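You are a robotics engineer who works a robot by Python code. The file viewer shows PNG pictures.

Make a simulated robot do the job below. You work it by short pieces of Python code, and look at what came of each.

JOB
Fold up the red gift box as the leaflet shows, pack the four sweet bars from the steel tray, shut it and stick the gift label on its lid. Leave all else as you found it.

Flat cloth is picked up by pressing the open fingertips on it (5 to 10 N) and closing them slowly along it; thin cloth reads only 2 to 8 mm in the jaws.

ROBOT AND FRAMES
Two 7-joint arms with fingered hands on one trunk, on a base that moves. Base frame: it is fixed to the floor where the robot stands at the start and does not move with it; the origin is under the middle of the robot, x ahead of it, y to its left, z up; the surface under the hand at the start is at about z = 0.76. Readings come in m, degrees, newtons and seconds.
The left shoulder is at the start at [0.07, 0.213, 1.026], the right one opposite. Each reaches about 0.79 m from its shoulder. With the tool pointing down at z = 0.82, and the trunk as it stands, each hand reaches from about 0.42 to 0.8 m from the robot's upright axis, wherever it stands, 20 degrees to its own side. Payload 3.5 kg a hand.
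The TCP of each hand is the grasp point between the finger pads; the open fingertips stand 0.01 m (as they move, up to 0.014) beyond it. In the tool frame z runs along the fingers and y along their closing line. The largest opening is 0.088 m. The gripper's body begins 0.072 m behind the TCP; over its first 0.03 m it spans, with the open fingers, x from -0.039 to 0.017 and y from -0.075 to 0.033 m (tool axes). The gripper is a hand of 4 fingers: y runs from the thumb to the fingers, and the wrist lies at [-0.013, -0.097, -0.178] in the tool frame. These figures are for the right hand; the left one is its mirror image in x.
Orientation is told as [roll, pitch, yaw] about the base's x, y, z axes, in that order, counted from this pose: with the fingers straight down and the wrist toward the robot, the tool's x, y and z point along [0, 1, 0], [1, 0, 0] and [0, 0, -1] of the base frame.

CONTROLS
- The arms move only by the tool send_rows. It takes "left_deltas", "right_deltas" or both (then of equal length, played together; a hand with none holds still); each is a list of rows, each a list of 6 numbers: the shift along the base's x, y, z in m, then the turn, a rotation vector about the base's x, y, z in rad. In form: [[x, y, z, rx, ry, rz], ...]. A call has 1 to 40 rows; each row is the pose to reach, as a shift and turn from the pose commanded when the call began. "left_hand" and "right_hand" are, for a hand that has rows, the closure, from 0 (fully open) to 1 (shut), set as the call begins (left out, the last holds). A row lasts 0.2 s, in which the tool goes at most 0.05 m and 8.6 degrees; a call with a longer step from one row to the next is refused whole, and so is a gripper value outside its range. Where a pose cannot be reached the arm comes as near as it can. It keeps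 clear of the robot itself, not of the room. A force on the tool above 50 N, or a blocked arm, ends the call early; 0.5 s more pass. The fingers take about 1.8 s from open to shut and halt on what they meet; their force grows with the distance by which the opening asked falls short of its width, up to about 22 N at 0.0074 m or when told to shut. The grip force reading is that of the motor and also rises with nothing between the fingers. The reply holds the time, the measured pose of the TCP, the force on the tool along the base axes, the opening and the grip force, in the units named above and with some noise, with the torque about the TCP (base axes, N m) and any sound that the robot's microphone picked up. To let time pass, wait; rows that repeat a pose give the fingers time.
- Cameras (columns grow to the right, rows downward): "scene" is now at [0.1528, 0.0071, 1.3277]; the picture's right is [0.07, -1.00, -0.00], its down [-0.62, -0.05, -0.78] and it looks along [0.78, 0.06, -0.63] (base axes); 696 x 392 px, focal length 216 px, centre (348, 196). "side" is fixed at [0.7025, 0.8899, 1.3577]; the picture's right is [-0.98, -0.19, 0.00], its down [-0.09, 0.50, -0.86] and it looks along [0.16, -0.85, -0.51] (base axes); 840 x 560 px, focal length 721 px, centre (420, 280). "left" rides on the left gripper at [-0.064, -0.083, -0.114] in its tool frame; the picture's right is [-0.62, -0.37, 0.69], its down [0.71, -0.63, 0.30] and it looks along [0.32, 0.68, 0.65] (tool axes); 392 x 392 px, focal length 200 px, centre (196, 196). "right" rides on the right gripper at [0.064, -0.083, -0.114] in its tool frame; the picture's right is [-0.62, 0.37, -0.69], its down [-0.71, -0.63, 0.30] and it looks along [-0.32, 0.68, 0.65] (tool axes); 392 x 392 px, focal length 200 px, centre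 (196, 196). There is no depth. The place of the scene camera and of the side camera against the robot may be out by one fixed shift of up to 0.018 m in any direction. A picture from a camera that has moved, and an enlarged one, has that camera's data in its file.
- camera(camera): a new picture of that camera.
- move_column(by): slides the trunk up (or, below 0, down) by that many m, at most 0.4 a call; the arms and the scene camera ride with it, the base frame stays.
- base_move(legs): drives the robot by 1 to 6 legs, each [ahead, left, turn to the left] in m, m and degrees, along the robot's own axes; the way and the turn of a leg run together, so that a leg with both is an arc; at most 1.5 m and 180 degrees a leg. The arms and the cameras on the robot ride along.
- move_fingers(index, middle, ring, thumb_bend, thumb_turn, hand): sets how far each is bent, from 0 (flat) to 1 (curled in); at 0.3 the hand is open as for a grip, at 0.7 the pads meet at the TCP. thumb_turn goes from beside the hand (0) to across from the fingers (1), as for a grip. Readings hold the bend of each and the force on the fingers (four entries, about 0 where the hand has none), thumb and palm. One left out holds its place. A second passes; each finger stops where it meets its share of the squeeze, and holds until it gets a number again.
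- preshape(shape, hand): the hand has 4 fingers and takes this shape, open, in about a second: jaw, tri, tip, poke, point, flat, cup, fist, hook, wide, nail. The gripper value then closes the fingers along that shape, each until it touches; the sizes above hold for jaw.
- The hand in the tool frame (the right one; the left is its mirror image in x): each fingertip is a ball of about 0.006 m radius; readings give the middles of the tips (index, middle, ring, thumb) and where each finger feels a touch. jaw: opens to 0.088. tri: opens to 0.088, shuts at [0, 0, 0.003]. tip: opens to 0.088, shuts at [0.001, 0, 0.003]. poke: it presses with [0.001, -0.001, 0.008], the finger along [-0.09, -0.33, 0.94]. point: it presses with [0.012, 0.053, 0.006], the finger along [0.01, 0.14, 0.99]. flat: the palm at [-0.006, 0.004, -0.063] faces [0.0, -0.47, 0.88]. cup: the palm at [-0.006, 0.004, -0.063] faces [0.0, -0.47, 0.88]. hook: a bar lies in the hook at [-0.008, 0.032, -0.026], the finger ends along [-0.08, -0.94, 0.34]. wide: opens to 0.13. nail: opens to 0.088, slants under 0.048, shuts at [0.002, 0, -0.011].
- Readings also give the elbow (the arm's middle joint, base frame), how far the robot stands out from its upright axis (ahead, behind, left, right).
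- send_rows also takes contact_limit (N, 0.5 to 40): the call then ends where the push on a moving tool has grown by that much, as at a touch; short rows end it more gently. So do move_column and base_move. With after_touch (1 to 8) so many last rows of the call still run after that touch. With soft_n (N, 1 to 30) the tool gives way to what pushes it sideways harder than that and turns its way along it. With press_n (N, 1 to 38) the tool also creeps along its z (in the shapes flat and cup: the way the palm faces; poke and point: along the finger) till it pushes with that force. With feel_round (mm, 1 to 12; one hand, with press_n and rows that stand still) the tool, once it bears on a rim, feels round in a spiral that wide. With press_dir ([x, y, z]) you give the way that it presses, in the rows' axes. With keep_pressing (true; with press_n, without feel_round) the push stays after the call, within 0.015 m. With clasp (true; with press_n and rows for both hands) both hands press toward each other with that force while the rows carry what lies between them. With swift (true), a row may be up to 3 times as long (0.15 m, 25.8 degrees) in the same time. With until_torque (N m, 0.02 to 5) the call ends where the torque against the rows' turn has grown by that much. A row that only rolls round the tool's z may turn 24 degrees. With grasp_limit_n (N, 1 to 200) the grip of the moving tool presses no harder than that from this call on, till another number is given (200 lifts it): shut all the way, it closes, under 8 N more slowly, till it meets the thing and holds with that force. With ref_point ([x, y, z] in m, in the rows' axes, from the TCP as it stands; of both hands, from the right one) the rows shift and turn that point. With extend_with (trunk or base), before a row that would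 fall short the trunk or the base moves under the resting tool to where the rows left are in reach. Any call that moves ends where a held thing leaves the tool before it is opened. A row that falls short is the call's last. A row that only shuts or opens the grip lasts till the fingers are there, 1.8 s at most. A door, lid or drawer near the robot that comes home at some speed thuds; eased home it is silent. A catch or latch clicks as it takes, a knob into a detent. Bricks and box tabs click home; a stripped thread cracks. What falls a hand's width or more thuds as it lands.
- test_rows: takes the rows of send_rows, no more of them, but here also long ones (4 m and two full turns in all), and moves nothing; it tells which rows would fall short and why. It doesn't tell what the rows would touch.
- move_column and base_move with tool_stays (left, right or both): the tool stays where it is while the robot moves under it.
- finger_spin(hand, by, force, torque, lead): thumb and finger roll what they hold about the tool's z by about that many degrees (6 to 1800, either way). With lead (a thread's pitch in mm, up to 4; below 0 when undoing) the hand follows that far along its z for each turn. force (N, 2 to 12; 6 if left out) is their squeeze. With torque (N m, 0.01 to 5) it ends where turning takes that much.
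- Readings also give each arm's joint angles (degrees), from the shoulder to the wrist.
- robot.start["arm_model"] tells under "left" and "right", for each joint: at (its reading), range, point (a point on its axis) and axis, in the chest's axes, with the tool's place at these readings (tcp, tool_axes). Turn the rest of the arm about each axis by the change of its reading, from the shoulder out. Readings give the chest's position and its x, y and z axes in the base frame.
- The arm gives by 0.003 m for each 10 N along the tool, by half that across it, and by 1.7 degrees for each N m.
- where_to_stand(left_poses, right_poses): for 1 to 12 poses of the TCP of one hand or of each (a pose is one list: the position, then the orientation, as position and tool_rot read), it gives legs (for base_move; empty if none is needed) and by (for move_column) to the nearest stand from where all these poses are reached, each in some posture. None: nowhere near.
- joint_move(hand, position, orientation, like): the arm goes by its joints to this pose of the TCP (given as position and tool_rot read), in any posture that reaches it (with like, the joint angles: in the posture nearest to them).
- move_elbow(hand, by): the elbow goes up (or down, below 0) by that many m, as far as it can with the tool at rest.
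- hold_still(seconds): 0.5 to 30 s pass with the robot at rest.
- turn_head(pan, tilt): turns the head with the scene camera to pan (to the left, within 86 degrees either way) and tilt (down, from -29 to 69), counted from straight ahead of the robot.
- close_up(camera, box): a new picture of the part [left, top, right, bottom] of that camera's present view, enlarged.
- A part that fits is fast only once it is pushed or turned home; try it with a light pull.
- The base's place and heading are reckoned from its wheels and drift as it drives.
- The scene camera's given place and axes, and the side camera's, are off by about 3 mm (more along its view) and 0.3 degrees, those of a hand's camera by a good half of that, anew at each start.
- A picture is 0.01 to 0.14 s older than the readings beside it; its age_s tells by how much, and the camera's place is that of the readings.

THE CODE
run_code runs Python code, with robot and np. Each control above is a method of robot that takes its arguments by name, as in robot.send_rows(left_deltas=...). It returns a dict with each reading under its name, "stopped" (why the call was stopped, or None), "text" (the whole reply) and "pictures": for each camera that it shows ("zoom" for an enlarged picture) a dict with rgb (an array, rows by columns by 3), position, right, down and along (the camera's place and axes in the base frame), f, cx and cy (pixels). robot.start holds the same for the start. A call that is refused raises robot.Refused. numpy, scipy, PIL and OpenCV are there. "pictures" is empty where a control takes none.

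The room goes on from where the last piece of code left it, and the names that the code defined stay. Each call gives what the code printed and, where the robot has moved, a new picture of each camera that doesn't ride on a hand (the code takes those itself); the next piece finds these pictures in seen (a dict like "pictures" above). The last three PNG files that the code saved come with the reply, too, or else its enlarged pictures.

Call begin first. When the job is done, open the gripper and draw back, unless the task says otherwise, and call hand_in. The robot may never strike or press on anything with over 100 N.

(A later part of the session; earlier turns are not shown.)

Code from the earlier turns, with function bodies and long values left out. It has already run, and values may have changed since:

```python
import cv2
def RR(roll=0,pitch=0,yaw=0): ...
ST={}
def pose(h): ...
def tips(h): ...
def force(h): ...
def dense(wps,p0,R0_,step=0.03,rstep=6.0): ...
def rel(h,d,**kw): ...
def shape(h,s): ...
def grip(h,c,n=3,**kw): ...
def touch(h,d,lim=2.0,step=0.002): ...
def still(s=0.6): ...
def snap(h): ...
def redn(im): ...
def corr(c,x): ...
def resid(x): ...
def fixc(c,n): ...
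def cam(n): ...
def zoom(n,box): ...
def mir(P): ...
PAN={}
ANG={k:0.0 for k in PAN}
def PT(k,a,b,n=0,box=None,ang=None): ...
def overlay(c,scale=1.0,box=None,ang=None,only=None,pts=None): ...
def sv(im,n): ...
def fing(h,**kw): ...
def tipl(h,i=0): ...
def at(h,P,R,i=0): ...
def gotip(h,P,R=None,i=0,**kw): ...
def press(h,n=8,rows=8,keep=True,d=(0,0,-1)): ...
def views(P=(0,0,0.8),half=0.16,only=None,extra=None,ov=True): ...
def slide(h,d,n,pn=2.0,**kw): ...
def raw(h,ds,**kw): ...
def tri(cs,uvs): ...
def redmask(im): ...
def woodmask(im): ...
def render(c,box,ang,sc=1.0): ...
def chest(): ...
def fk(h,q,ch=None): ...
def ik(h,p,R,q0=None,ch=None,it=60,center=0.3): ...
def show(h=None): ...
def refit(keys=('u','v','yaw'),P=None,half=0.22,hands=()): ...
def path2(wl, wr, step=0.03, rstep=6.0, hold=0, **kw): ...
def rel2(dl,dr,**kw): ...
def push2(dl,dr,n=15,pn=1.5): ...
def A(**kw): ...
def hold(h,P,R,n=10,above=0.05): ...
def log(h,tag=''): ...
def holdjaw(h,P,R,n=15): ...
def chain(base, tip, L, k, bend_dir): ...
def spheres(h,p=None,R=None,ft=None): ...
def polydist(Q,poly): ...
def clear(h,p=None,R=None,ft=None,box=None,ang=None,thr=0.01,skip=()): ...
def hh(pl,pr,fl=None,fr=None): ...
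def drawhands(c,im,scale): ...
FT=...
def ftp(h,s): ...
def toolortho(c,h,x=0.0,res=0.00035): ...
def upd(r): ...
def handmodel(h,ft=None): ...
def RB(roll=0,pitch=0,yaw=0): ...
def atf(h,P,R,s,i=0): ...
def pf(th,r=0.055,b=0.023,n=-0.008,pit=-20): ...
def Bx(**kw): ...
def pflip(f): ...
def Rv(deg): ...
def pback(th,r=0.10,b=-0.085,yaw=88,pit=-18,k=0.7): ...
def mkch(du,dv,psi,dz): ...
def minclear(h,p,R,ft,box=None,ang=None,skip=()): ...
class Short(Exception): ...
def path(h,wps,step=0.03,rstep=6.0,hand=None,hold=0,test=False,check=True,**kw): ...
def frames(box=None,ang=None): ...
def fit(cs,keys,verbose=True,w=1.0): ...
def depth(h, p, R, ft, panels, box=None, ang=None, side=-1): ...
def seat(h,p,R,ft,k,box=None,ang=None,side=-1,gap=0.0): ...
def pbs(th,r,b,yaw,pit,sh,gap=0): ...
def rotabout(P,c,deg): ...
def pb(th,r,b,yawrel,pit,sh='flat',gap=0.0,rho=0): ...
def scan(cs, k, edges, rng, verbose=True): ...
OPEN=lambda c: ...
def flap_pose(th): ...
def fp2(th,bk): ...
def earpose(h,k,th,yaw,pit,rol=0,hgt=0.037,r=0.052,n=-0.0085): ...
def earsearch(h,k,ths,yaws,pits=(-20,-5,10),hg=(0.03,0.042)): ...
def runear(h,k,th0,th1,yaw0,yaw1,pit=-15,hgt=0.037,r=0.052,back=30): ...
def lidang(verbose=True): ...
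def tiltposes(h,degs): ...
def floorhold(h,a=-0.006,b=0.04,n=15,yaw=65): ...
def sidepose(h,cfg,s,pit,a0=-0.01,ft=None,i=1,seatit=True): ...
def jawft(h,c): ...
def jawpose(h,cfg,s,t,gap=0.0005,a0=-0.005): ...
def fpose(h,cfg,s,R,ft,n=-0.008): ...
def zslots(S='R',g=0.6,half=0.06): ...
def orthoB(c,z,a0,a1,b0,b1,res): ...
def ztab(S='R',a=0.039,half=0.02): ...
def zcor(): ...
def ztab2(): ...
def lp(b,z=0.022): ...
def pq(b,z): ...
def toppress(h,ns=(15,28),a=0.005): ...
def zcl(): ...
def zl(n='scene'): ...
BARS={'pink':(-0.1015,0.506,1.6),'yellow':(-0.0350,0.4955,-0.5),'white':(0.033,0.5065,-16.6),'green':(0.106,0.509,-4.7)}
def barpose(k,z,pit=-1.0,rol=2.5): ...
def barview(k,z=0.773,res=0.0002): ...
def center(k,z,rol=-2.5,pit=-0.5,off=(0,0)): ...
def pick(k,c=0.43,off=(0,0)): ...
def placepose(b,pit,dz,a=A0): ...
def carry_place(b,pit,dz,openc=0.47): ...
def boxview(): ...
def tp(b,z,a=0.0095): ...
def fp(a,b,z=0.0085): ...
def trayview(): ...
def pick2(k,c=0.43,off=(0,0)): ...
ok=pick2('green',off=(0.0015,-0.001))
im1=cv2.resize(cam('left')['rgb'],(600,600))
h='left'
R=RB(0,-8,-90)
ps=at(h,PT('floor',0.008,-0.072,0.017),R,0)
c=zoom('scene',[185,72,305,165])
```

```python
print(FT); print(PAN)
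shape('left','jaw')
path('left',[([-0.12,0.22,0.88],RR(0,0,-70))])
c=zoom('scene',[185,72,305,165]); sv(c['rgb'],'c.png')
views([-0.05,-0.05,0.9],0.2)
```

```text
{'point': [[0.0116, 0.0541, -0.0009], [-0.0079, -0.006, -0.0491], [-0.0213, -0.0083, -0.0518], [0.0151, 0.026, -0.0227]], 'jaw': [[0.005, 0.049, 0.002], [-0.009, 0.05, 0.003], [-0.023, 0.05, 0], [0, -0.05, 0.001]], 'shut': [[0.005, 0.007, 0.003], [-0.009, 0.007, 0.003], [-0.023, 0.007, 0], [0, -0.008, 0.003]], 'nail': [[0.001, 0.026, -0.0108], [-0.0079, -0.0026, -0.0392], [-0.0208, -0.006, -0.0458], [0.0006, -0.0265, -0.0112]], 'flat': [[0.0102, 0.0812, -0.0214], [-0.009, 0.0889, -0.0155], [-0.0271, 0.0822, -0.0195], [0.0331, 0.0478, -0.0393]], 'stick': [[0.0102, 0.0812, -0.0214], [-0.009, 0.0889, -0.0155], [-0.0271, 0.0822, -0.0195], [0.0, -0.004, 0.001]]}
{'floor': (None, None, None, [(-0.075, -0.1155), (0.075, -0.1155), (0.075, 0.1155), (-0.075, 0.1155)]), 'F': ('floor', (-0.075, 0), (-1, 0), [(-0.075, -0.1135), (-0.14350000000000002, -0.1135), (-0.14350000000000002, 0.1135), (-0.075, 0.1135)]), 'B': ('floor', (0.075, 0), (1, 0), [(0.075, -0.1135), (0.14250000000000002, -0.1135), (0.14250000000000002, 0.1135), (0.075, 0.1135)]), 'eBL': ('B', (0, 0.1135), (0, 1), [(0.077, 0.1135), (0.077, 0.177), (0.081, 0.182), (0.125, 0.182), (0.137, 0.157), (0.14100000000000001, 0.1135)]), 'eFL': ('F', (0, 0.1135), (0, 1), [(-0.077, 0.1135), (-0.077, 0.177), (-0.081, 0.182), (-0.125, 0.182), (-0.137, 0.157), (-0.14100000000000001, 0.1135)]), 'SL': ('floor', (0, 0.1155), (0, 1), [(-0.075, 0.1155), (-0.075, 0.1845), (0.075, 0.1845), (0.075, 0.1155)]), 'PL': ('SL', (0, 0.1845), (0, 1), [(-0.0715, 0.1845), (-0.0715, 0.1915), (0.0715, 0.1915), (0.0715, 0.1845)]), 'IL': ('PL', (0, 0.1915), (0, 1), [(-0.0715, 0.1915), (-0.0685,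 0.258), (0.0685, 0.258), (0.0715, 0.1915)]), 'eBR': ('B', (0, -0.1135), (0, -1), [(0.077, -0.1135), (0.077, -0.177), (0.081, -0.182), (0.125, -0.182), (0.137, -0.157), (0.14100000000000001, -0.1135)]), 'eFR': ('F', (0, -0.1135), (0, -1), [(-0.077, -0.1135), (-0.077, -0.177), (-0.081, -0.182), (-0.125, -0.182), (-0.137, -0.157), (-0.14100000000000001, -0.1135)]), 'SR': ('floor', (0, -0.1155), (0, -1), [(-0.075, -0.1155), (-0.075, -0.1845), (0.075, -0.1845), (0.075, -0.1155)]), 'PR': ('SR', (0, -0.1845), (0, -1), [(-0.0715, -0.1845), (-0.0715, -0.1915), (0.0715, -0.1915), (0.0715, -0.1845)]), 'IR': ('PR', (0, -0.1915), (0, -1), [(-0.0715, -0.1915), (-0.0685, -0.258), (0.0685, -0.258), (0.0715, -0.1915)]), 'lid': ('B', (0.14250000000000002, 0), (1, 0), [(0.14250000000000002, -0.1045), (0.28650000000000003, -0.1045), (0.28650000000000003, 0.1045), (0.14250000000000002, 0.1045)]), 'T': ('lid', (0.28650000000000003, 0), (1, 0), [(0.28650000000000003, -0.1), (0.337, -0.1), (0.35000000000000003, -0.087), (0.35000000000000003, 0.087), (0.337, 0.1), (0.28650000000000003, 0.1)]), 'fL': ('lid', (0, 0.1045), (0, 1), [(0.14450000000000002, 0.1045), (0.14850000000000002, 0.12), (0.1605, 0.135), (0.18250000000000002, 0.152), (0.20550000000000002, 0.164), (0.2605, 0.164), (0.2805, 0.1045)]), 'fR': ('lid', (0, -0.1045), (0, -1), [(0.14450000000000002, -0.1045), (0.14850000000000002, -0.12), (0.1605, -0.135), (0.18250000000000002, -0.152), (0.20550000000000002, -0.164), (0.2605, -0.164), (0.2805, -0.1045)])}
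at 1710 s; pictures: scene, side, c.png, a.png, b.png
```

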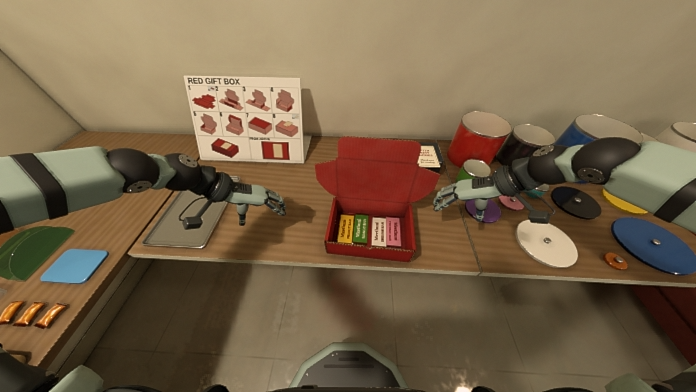

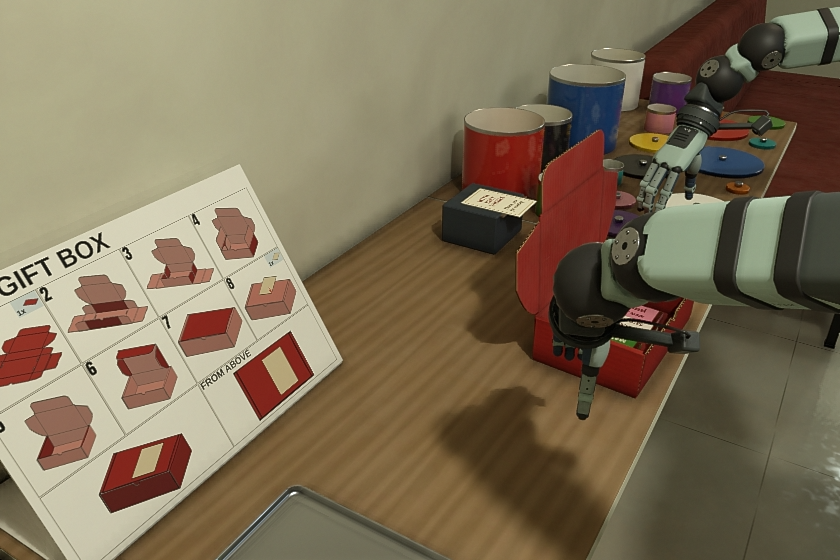

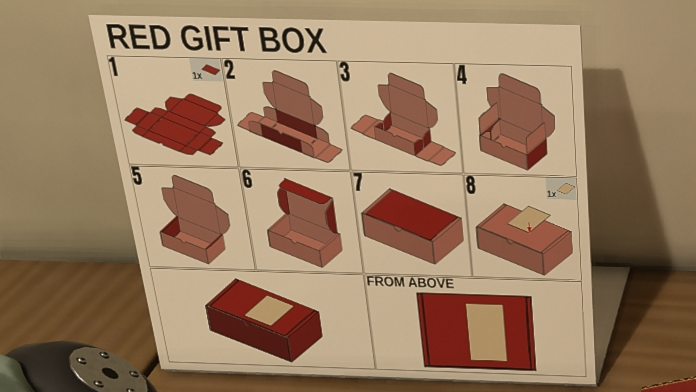

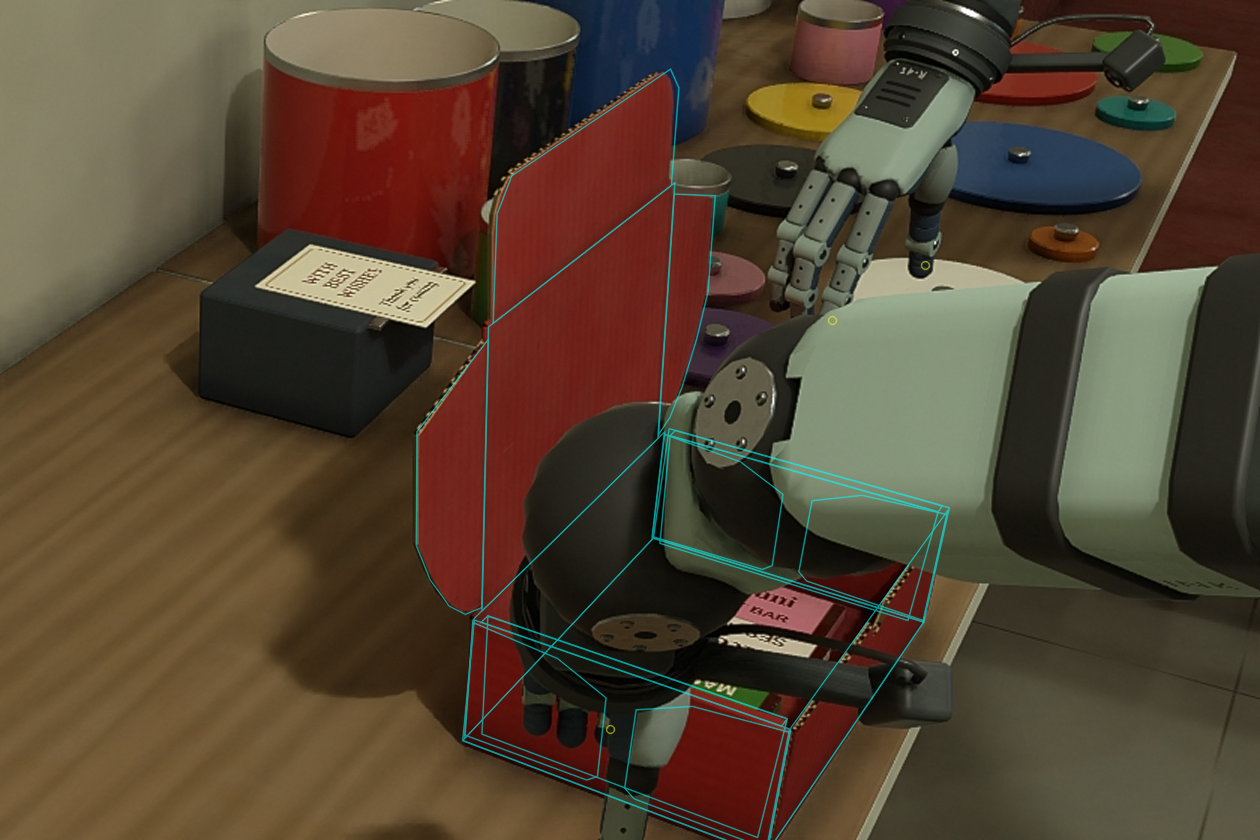

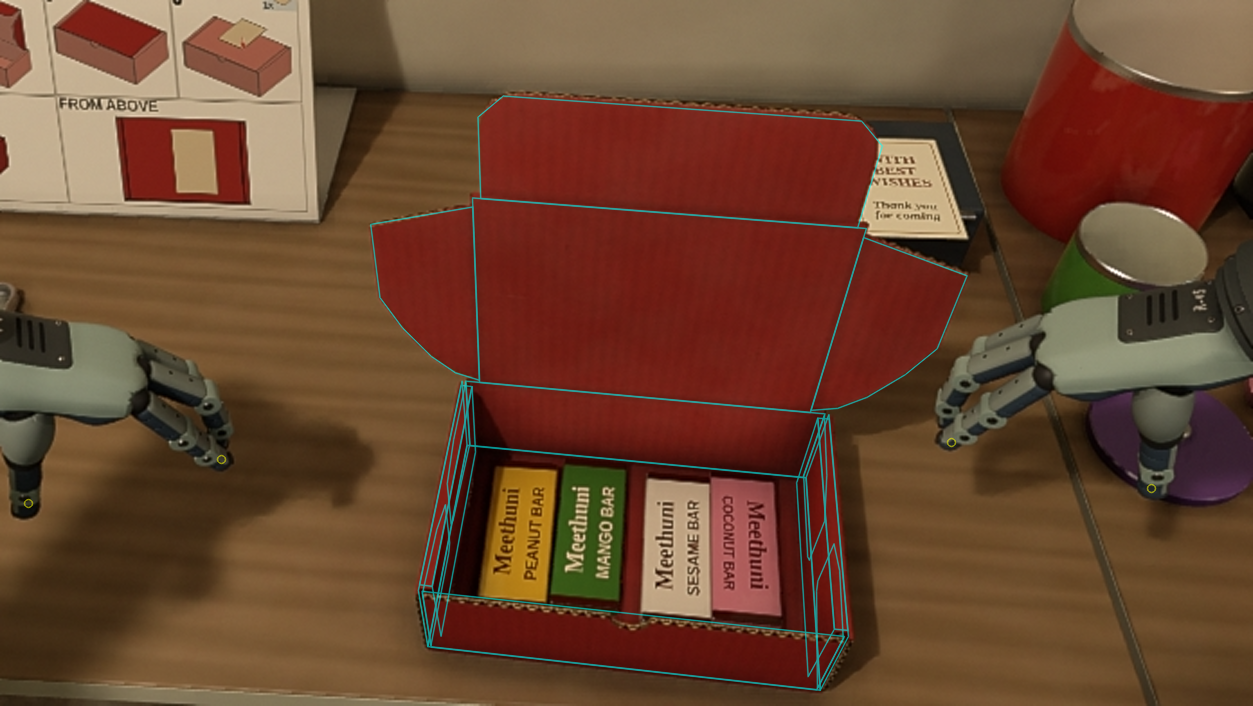

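```python
def drawside(items,ang,box=None,sc=2500,org=(0.16,0.33),size=(900,1100),im=None):
    # side view in box frame: a to the right, z up
    Rf,tf=frames(box,ang)['floor']; im=np.full((size[0],size[1],3),255,np.uint8) if im is None else im
    def px(P): Q=(np.atleast_2d(P)-tf)@Rf; return np.stack([(Q[:,0]+0.28)*sc,(org[1]-Q[:,2])*sc],1)
    for k in ('floor','F','B','SL','lid','T','fL'):
        R,t=frames(box,ang)[k]; P=np.array([[a,b,0] for a,b in PAN[k][3]])@R.T+t
        cv2.polylines(im,[px(P).astype(np.int32)],True,(200,0,0),2)
    for (h,p,R,ft) in items:
        C,r,t=spheres(h,p,R,ft)
        for c,rr in zip(px(C),r): cv2.circle(im,(int(c[0]),int(c[1])),int(rr*sc),(0,120,0) if h=='left' else (0,0,200),1)
    return im
def Tpose(h,th,lid,b,s=0.04,rel_=0,box=None):
    an=A(T=th,lid=lid); tilt=ANG['B']+lid-90+th
    R=RB(0,-(tilt+rel_),0); P=PT('T',0.2865+s,b,-0.0015,box,an)
    return P-R@np.array([0,0,0.003]),R,an
for h,b in (('left',0.04),('left',0.0),('right',-0.04)):
    q=None
    for th,lid in ((0,-3),(30,-5),(60,-8),(95,-10)):
        p,R,an=Tpose(h,th,lid,b,rel_=th/95*15)
        q,e,er,m=ik(h,p,R,q); print(h,b,th,p.round(3),round(e,4),round(er,1),round(m),q.round(0))
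p,R,an=Tpose('left',95,-10,0.04,rel_=15)
sv(np.hstack([drawside([('left',*Tpose('left',0,-3,0.04)[:2],jawft('left',1))],A(),sc=1600,org=(0,0.5),size=(850,700)),drawside([('left',p,R,jawft('left',1))],an,sc=1600,org=(0,0.5),size=(850,700))]),'a.png')
```

```text
left 0.04 0 [-0.006 -0.029  1.017] 0.0 0.0 17 [137.  -6.  55.  67.  57. -28. -18.]
left 0.04 30 [-0.022 -0.027  1.013] 0.0 0.0 22 [137.   4.  65. 105.  62.  25.   5.]
left 0.04 60 [-0.031 -0.026  1.001] 0.0248 8.6 0 [139. -23.  41. 114.  84.  51.  70.]
left 0.04 95 [-0.036 -0.025  0.977] 0.4575 125.1 0 [  74.  -10.  -18.   63.   -0. -115.   18.]
left 0.0 0 [-0.01  -0.068  1.017] 0.0 0.0 9 [136. -14.  54.  60.  57. -31. -16.]
left 0.0 30 [-0.026 -0.067  1.013] 0.0 0.0 20 [137.  -3.  66.  99.  64.  23.   7.]
left 0.0 60 [-0.035 -0.066  1.001] 0.0347 10.3 0 [137. -23.  47. 107.  84.  49.  64.]
left 0.0 95 [-0.04  -0.065  0.977] 0.1608 87.7 0 [ 62. -23.  -7.  19.  84.  82. 157.]
right -0.04 0 [-0.015 -0.108  1.017] 0.0 0.0 26 [144.  12.  49.  87.  58. -21. -12.]
right -0.04 30 [-0.03  -0.106  1.013] 0.0 0.0 19 [146.  16.  53. 119.  65.  25.  14.]
right -0.04 60 [-0.039 -0.105  1.001] 0.0474 17.8 0 [140. -23.  24. 129.  84.  43.  97.]
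right -0.04 95 [-0.044 -0.105  0.977] 0.4591 139.1 0 [ 93. -23.  10. 124.  84. -74.  97.]
at 1710 s; pictures: a.png
```

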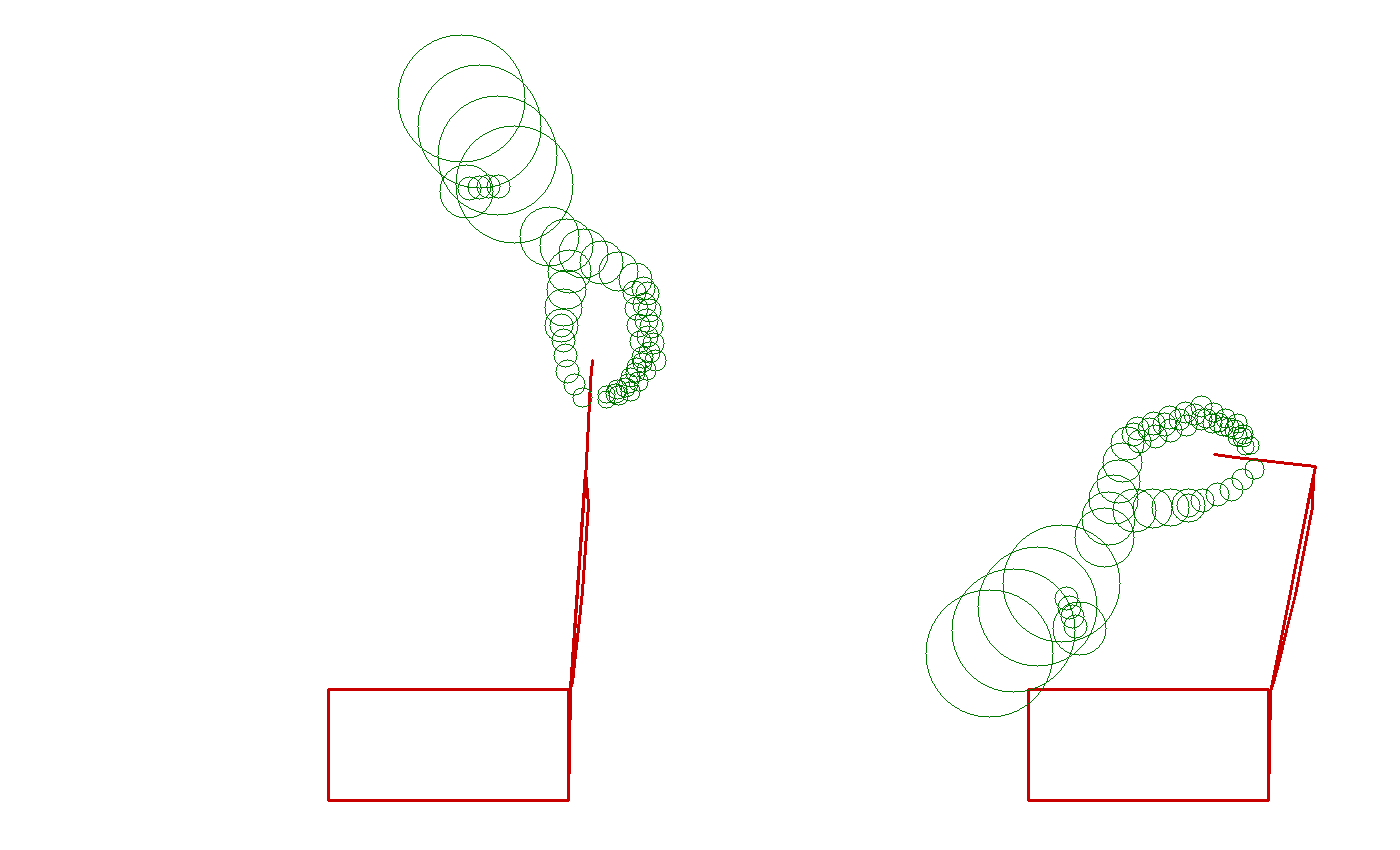

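```python
def anvil(r,b,pit,yaw,ang=None,i=1):
    R=RB(0,pit,yaw); ft=ftp('left','flat'); p=PT('lid',0.1425+r,b,0.006,None,ang)-R@ft[i]
    return seat('left',p,R,ft,'lid',None,ang,side=1)
for pit,yaw in ((-45,-30),(-55,-30),(-55,-45),(-60,-45),(-55,-60),(-50,-15)):
    p,R=anvil(0.122,0.0,pit,yaw); ft=ftp('left','flat')
    q,e,er,m=ik('left',p,R)
    print(pit,yaw,round(e,4),round(m),q.round(0),depth('left',p,R,ft,['lid'],side=1),clear('left',p,R,ft,None,A(T=108),thr=0.02))
def pusher(th,lid,b=0.0,s=0.048,R=None):
    an=A(T=th,lid=lid); R=RB(0,0,60) if R is None else R; ft=ftp('right','point')
    p=PT('T',0.2865+s,b,-0.009,None,an)-R@ft[0]
    return seat('right',p,R,ft,'T',None,an,side=-1)+(an,)
pl=anvil(0.122,0.0,-55,-45)
for R in (RB(0,0,60),RB(0,-10,80),RB(0,-15,70)):
  q=None
  for th in (0,15,40,70,105):
    p,R,an=pusher(th,-3,R=R); ft=ftp('right','point'); q,e,er,m=ik('right',p,R,q)
    print(th,round(e,4),round(m),depth('right',p,R,ft,['T'],None,an),clear('right',p,R,ft,None,an,thr=0.015,skip=('i3','i2')),hh(pl,(p,R),ftp('left','flat'),ft))
  print()
```

```text
-45 -30 0.0 22 [103.  26.  45. 122. -40.  52. -96.] {'lid': (0.0, 'r3', 0.263, 0.019)} {'lid': ('r3', 0), 'T': ('m1', -5)}
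-55 -30 0.0 28 [  81.   28.   57.  115.  -56.   41. -123.] {'lid': (-0.0, 'r3', 0.262, 0.019)} {'lid': ('r3', 0), 'T': ('m1', 1)}
-55 -45 0.0 33 [  90.   33.   49.  111.  -46.   21. -105.] {'lid': (-0.0, 'r3', 0.262, 0.018)} {'lid': ('r3', 0), 'T': ('m1', 1)}
-60 -45 0.0 35 [  83.   33.   55.  107.  -49.   16. -110.] {'lid': (0.0, 'r3', 0.261, 0.018)} {'F': ('wrist', 15), 'eFL': ('wrist', 16), 'SL': ('wrist', 10), 'PL': ('wrist', 10), 'IL': ('wrist', 13), 'lid': ('r3', 0), 'T': ('m1', 5)}
-55 -60 0.0 43 [ 92.  35.  49. 101. -41.  -3. -95.] {'lid': (0.0, 'r3', 0.262, 0.015)} {'lid': ('r3', 0), 'T': ('m1', 2)}
-50 -15 0.0 21 [116.  -2.  32. 119. -30.  84. -58.] {'lid': (-0.0, 'm3', 0.265, -0.0)} {'lid': ('m3', 0), 'T': ('m1', -2)}
0 0.0 37 {'T': (-0.0, 't2', 0.355, -0.04)} {'T': ('t2', 0)} ('r3', 'i3', 73)
15 0.0 34 {'T': (-0.0, 'i3', 0.335, 0.0)} {'T': ('t3', 3)} ('m3', 'i3', 59)
40 0.0 33 {'T': (0.0, 'i3', 0.335, -0.0)} {'T': ('t3', 6)} ('m2', 'i3', 49)
70 0.0 32 {'T': (-0.0, 'i3', 0.335, 0.0)} {'T': ('t3', 14)} ('m2', 'i3', 35)
105 0.0 34 {'T': (-0.0, 'i3', 0.335, -0.0)} {} ('i2', 'i3', 11)

0 0.0 42 {'T': (-0.0, 't2', 0.347, -0.049)} {'T': ('t2', 0)} ('m3', 'i3', 66)
15 0.0 41 {'T': (-0.0, 't2', 0.35, -0.049)} {'T': ('t2', 0)} ('m3', 'i3', 63)
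40 0.0 42 {'T': (-0.0, 't2', 0.351, -0.049)} {'T': ('t2', 0)} ('m2', 'i3', 50)
70 0.0 44 {'T': (-0.0, 'i3', 0.335, 0.0)} {'T': ('t2', 7)} ('m2', 'i3', 35)
105 0.0 46 {'T': (-0.0, 'i3', 0.335, -0.0)} {'T': ('m1', 13)} ('i2', 'i3', 11)

0 0.0 44 {'T': (0.0, 't1', 0.355, -0.073)} {'T': ('t1', 0)} ('r3', 'i3', 74)
15 0.0 45 {'T': (0.0, 't2', 0.352, -0.056)} {'T': ('t2', 0)} ('m3', 'i3', 68)
40 0.0 46 {'T': (-0.0, 't2', 0.353, -0.048)} {'T': ('t2', 0)} ('m2', 'i3', 57)
70 0.0 39 {'T': (-0.0, 'i3', 0.335, -0.0)} {'T': ('t2', 1)} ('m2', 'i3', 35)
105 0.0 35 {'T': (-0.0, 'i3', 0.335, -0.0)} {'T': ('t2', 11)} ('i2', 'i3', 11)
at 1710 s; pictures: none, as the robot has not moved
```

```python
def pclear(h,wps,ft=None,ang=None,box=None,start=None):
    p0,R0_=start if start is not None else pose(h); ps=dense(wps,p0,R0_,0.015,5); out={}
    for p,R in ps:
        for k,(t,d) in clear(h,p,R,ft,box,ang,thr=0.012).items():
            if k not in out or d<out[k][1]: out[k]=(t,d)
    return out
shape('left','flat'); shape('right','point'); still(1.0)
pa,Ra=anvil(0.121,-0.012,-57,-45)
na=frames()['lid'][0][:,2]
wl=[([-0.14,0.14,0.93],RB(0,-30,-55)),(pa+na*0.04,Ra),(pa+na*0.004,Ra)]
Rp=RB(0,8,60)
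pp,_,_=pusher(0,ANG['lid'],R=Rp)
wr=[([-0.10,-0.27,1.02],RR(0,0,65)),([-0.04,-0.2,1.085],Rp),(pp-na*0.015+[0,0,0.055],Rp),(pp-na*0.008,Rp)]
cl=pclear('left',wl); cr=pclear('right',wr); print(cl,cr,depth('right',pp,Rp,None,['T']))
if min([v[1] for v in cl.values()]+[9])>=2 and min([v[1] for v in cr.values()]+[9])>=4:
    path('right',wr,step=0.025); path('left',wl,step=0.02,hold=2)
show('left'); show('right')
views([-0.05,-0.05,0.93],0.17)
```

```text
{'lid': ('r3', 4)} {'T': ('t3', 2)} {'T': (0.0011, 'i2', 0.353, -0.003)}
left p [-0.125   0.2193  0.8827] rpy [  0.   -0.3 -69.7] F [0.1 0.1 0.4] ff [0.0, 0.1, 0.0, 0.0, 0.0, 0.1] w 0.0001 flat
   q [149.3, 48.7, 18.9, 113.1, 16.6, -32.1, -91.0] [148.1, 59.1, 28.7, 106.8, 35.7, -37.9, -103.4]
right p [-0.1212 -0.2678  0.8974] rpy [-0.2  0.1 69.7] F [-0.1 -0.7 -0.1] ff [0.0, 0.0, 0.0, 0.1, 0.0, 0.0] w 0.0001 point
   q [149.3, 48.7, 18.9, 113.1, 16.6, -32.1, -91.0] [148.1, 59.1, 28.7, 106.8, 35.7, -37.9, -103.4]
at 1714 s; pictures: scene, side, a.png, b.png
```

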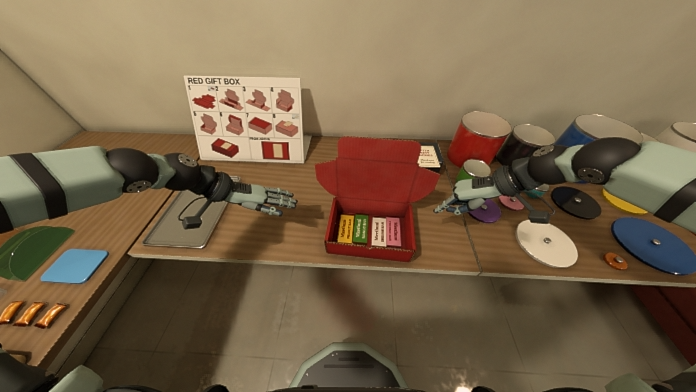

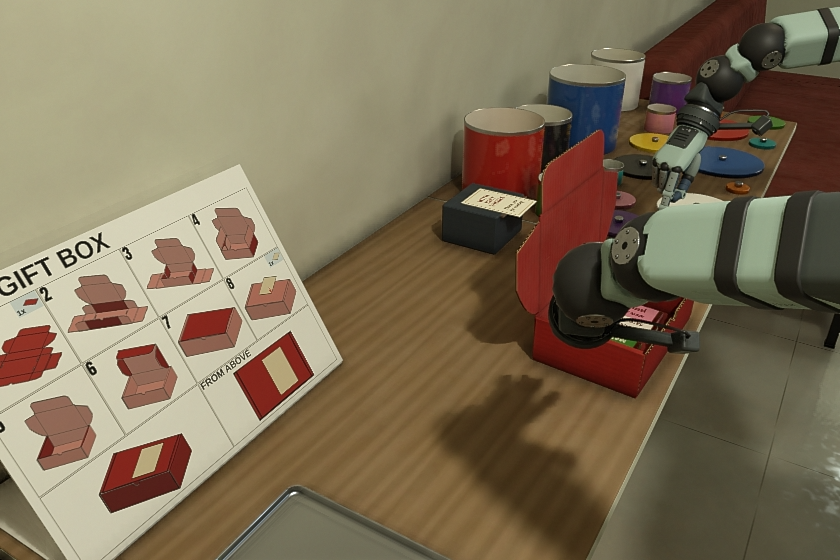

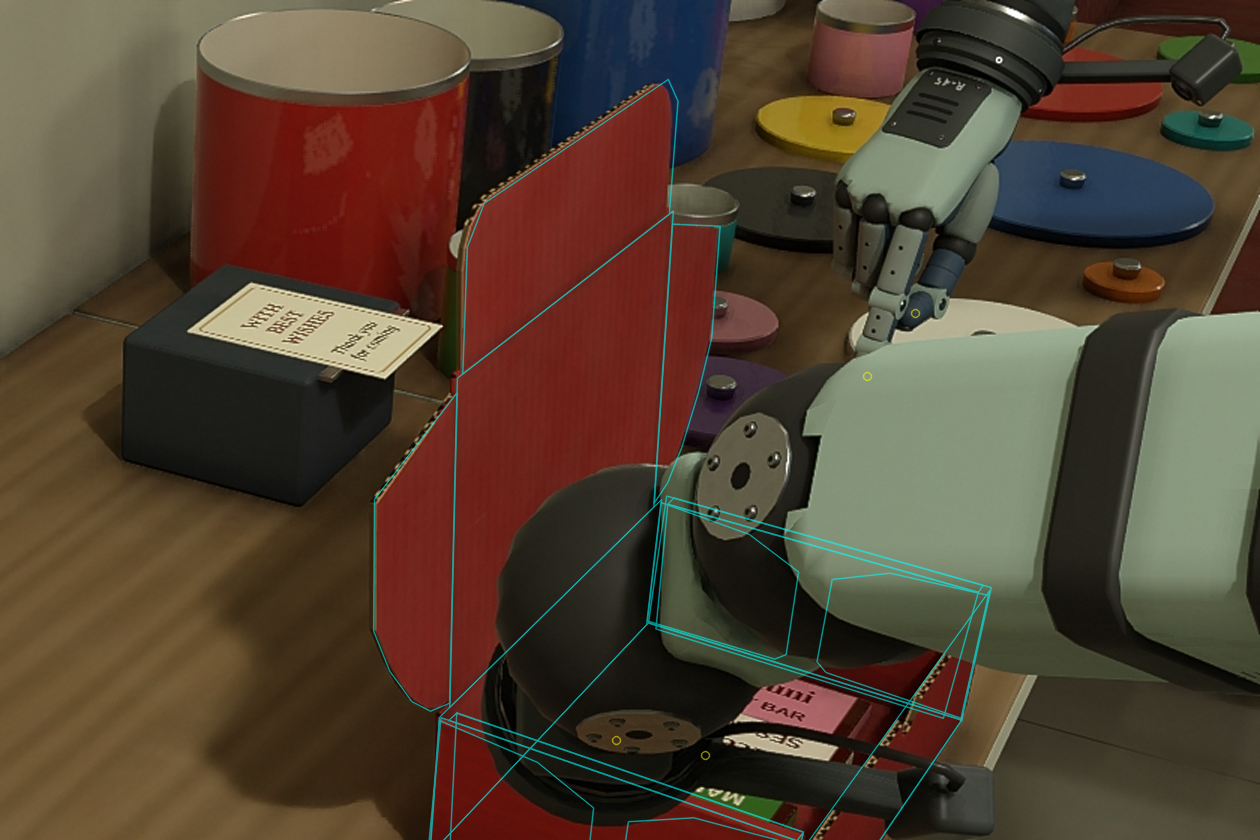

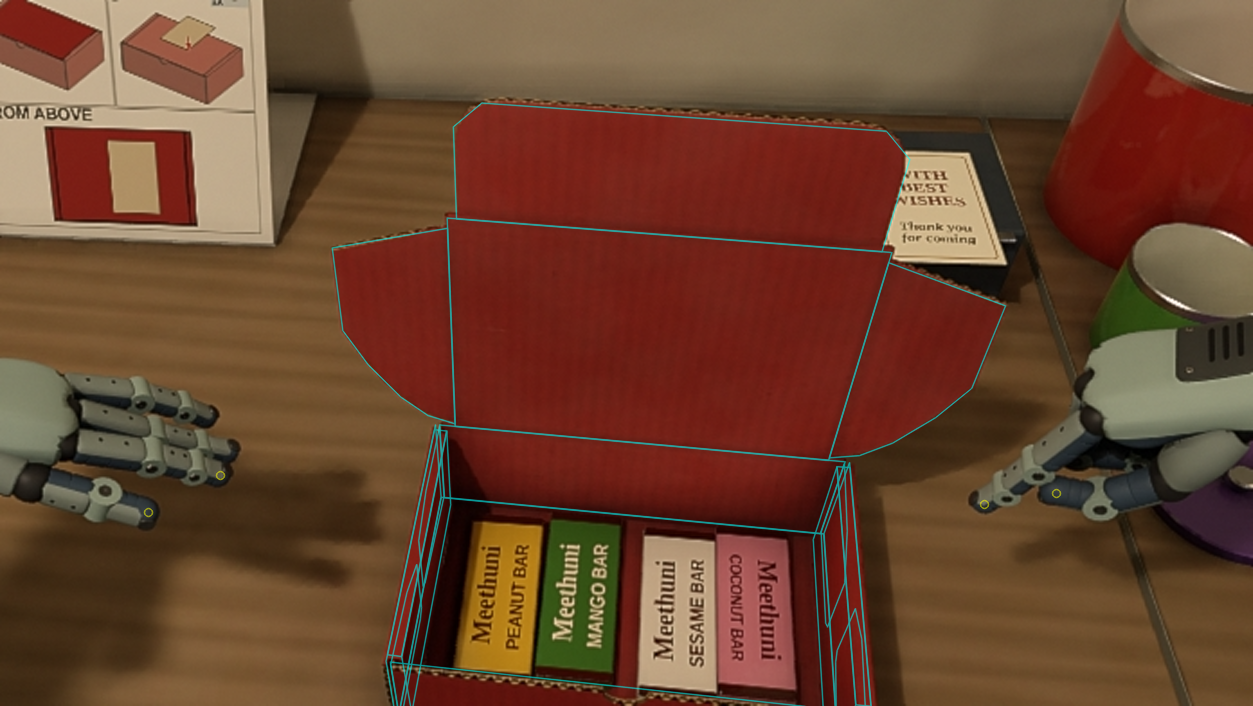

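```python
Rp=RB(0,16,62)
def pusher(th,lid,b=0.0,s=0.048,R=None,box=None):
    an=A(T=th,lid=lid); R=Rp if R is None else R; ft=np.array(ST['right_fingertips'])
    p=PT('T',0.2865+s,b,-0.009,box,an)-R@ft[0]
    return seat('right',p,R,ft,'T',box,an,side=-1)+(an,)
q=None
for th in (0,15,40,70,105):
    p,R,an=pusher(th,-3); q,e,er,m=ik('right',p,R,q); print(th,round(e,4),round(m),depth('right',p,R,None,['T'],None,an),clear('right',p,R,None,None,an,thr=0.015,skip=('i3','i2')))
pp,_,_=pusher(0,ANG['lid'])
wr=[([-0.10,-0.27,1.02],RR(0,0,65)),([-0.04,-0.2,1.085],Rp),(pp-na*0.015+[0,0,0.05],Rp),(pp-na*0.008,Rp)]
cr=pclear('right',wr); print(cr)
if min([v[1] for v in cr.values()]+[9])>=4:
    path('right',wr,step=0.025); path('left',wl,step=0.02,hold=2)
show('left'); show('right')
views([-0.05,-0.05,0.93],0.17)
```

```text
0 0.0 31 {'T': (-0.0, 'i3', 0.334, 0.0)} {'T': ('t3', 9)}
15 0.0 29 {'T': (-0.0, 'i3', 0.335, 0.0)} {'T': ('t3', 10)}
40 0.0 28 {'T': (0.0, 'i3', 0.335, -0.0)} {}
70 0.0 29 {'T': (-0.0, 'i3', 0.335, -0.0)} {}
105 0.0 31 {'T': (-0.0, 'i3', 0.335, -0.0)} {}
{'T': ('t3', 7)}
left p [-0.0639 -0.0564  0.8712] rpy [ -0.3 -56.9 -51.1] F [-0.6 -0.6 -0.1] ff [0.0, 0.0, 0.0, 0.0, 0.0, 0.0] w 0.0001 flat
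   q [90.3, 29.8, 47.2, 110.7, -51.1, 22.5, -106.5] [138.6, 10.9, 42.7, 63.9, 47.4, -58.3, -78.3]
right p [-0.0134 -0.1171  1.0361] rpy [-0.  15.8 55.5] F [ 0.6 -0.1  0.3] ff [0.0, 0.0, 0.0, 0.1, 0.0, 0.1] w 0.0001 point
   q [90.3, 29.8, 47.2, 110.7, -51.1, 22.5, -106.5] [138.6, 10.9, 42.7, 63.9, 47.4, -58.3, -78.3]
at 1723 s; pictures: scene, side, a.png, b.png
```

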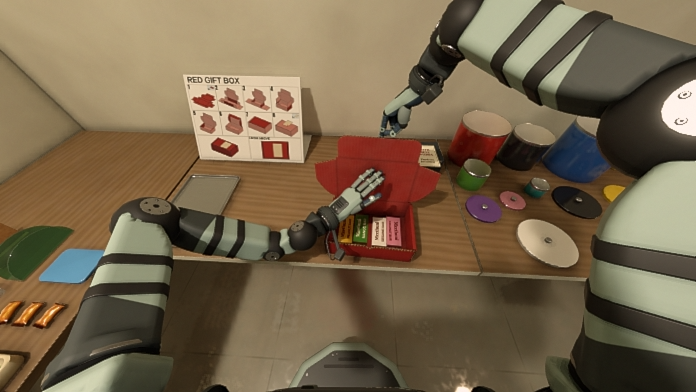

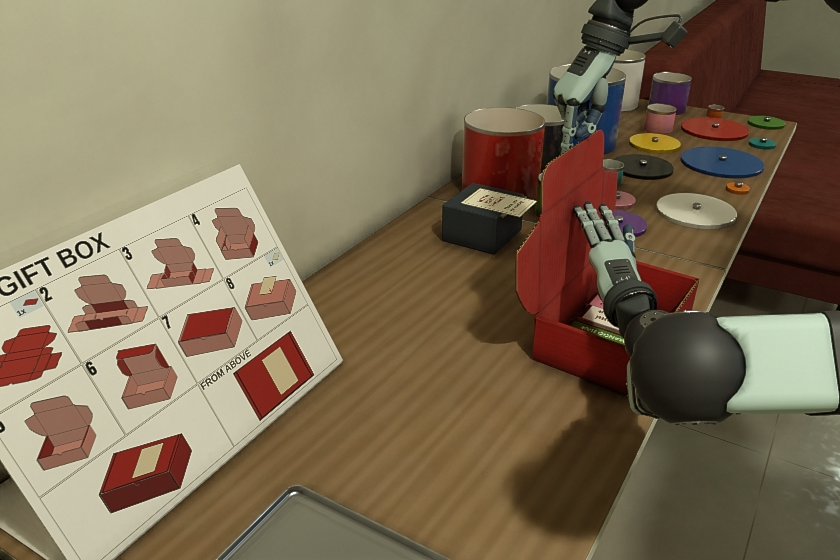

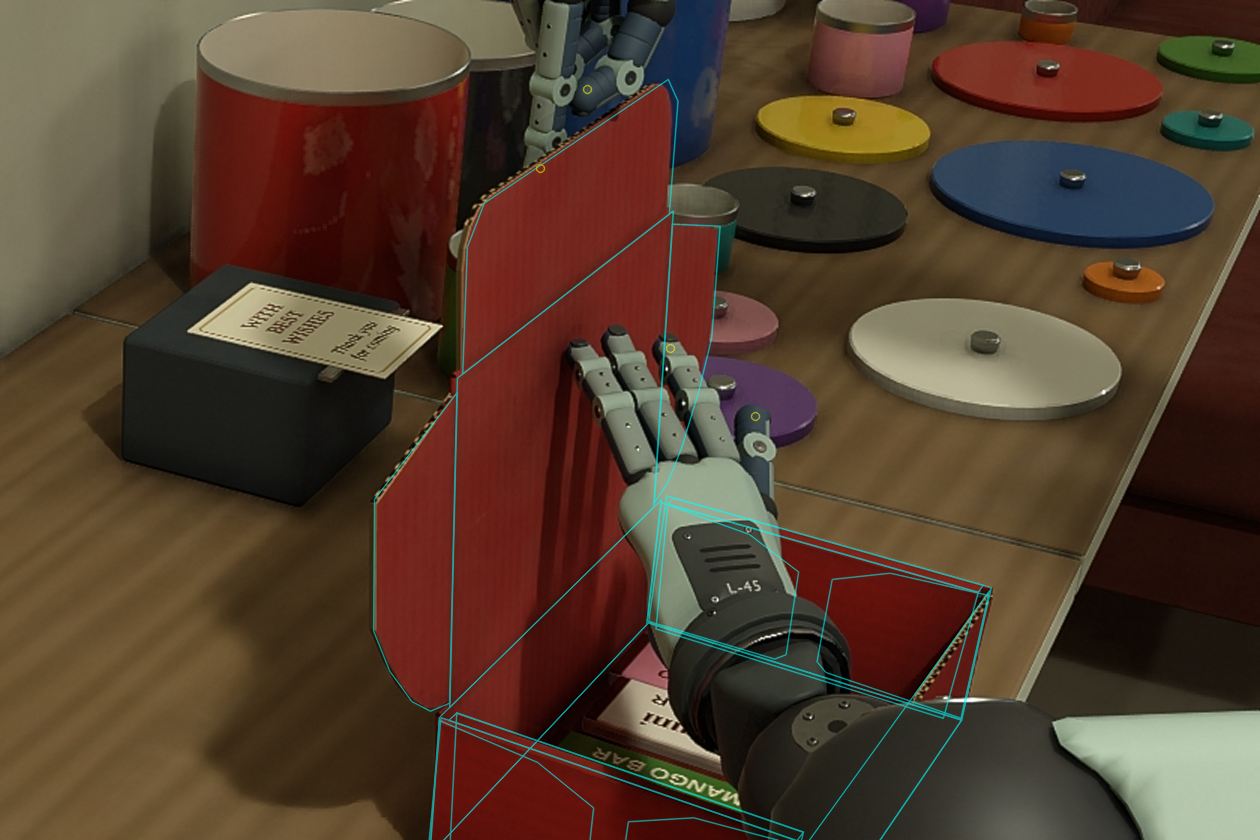

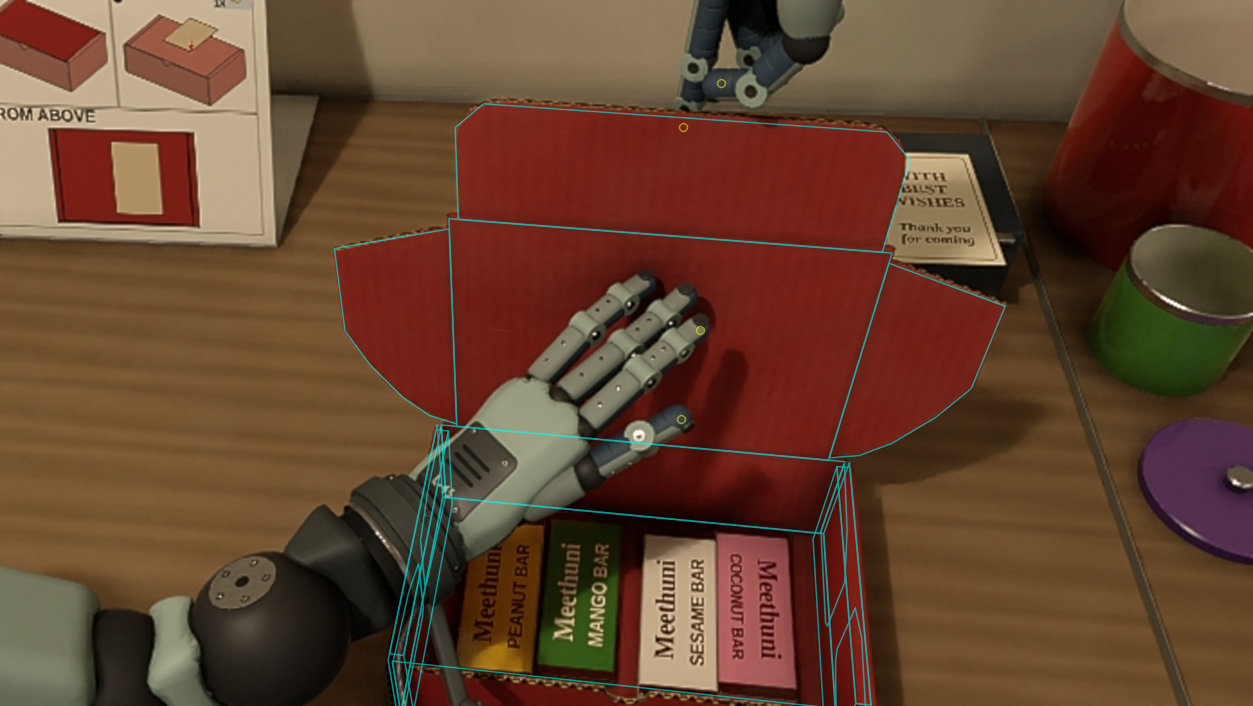

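```python
path('left',[(pa-na*0.001,Ra)],step=0.003,hold=1)
L0=ANG['lid']
for th in (10,20,35,50):
    path('right',[pusher(t,L0)[:2] for t in (th-5,th)],step=0.003,hold=2)
    print(th,'R',force('right').round(1),ST['right_finger forces'],'L',force('left').round(1),ST['left_finger forces'])
ANG['T']=50
refit(('u','v','yaw','lid','T'),[-0.07,-0.04,0.88],0.22)
views([-0.05,-0.05,0.91],0.19)
```

```text
10 R [ 2.  -1.3  0.9] [2.1, 0.0, 0.0, 0.0, 0.0, 0.1] L [-1.9  1.5 -0.5] [0.0, 0.0, 2.7, 0.0, 0.0, 0.0]
20 R [3.2 1.3 0.3] [3.0, 0.0, 0.0, 0.0, 0.0, 0.0] L [-5.  -0.6  0.9] [0.1, 0.0, 3.9, 0.0, 0.1, 0.0]
35 R [ 4.1 -0.9  0.5] [4.3, 0.0, 0.1, 0.0, 0.0, 0.1] L [-4.2  0.6 -0.8] [0.1, 0.0, 5.0, 0.0, 0.0, 0.0]
50 R [ 4.9 -1.1  2.8] [5.4, 0.0, 0.0, 0.1, 0.0, 0.0] L [-5.2  0.5 -3.8] [0.1, 0.0, 6.1, 0.0, 0.0, 0.0]
fit {'u': -0.064, 'v': -0.061, 'yaw': -11.6, 'lid': 16.3, 'T': 18.3} 16388
at 1732 s; pictures: scene, side, a.png, b.png
```

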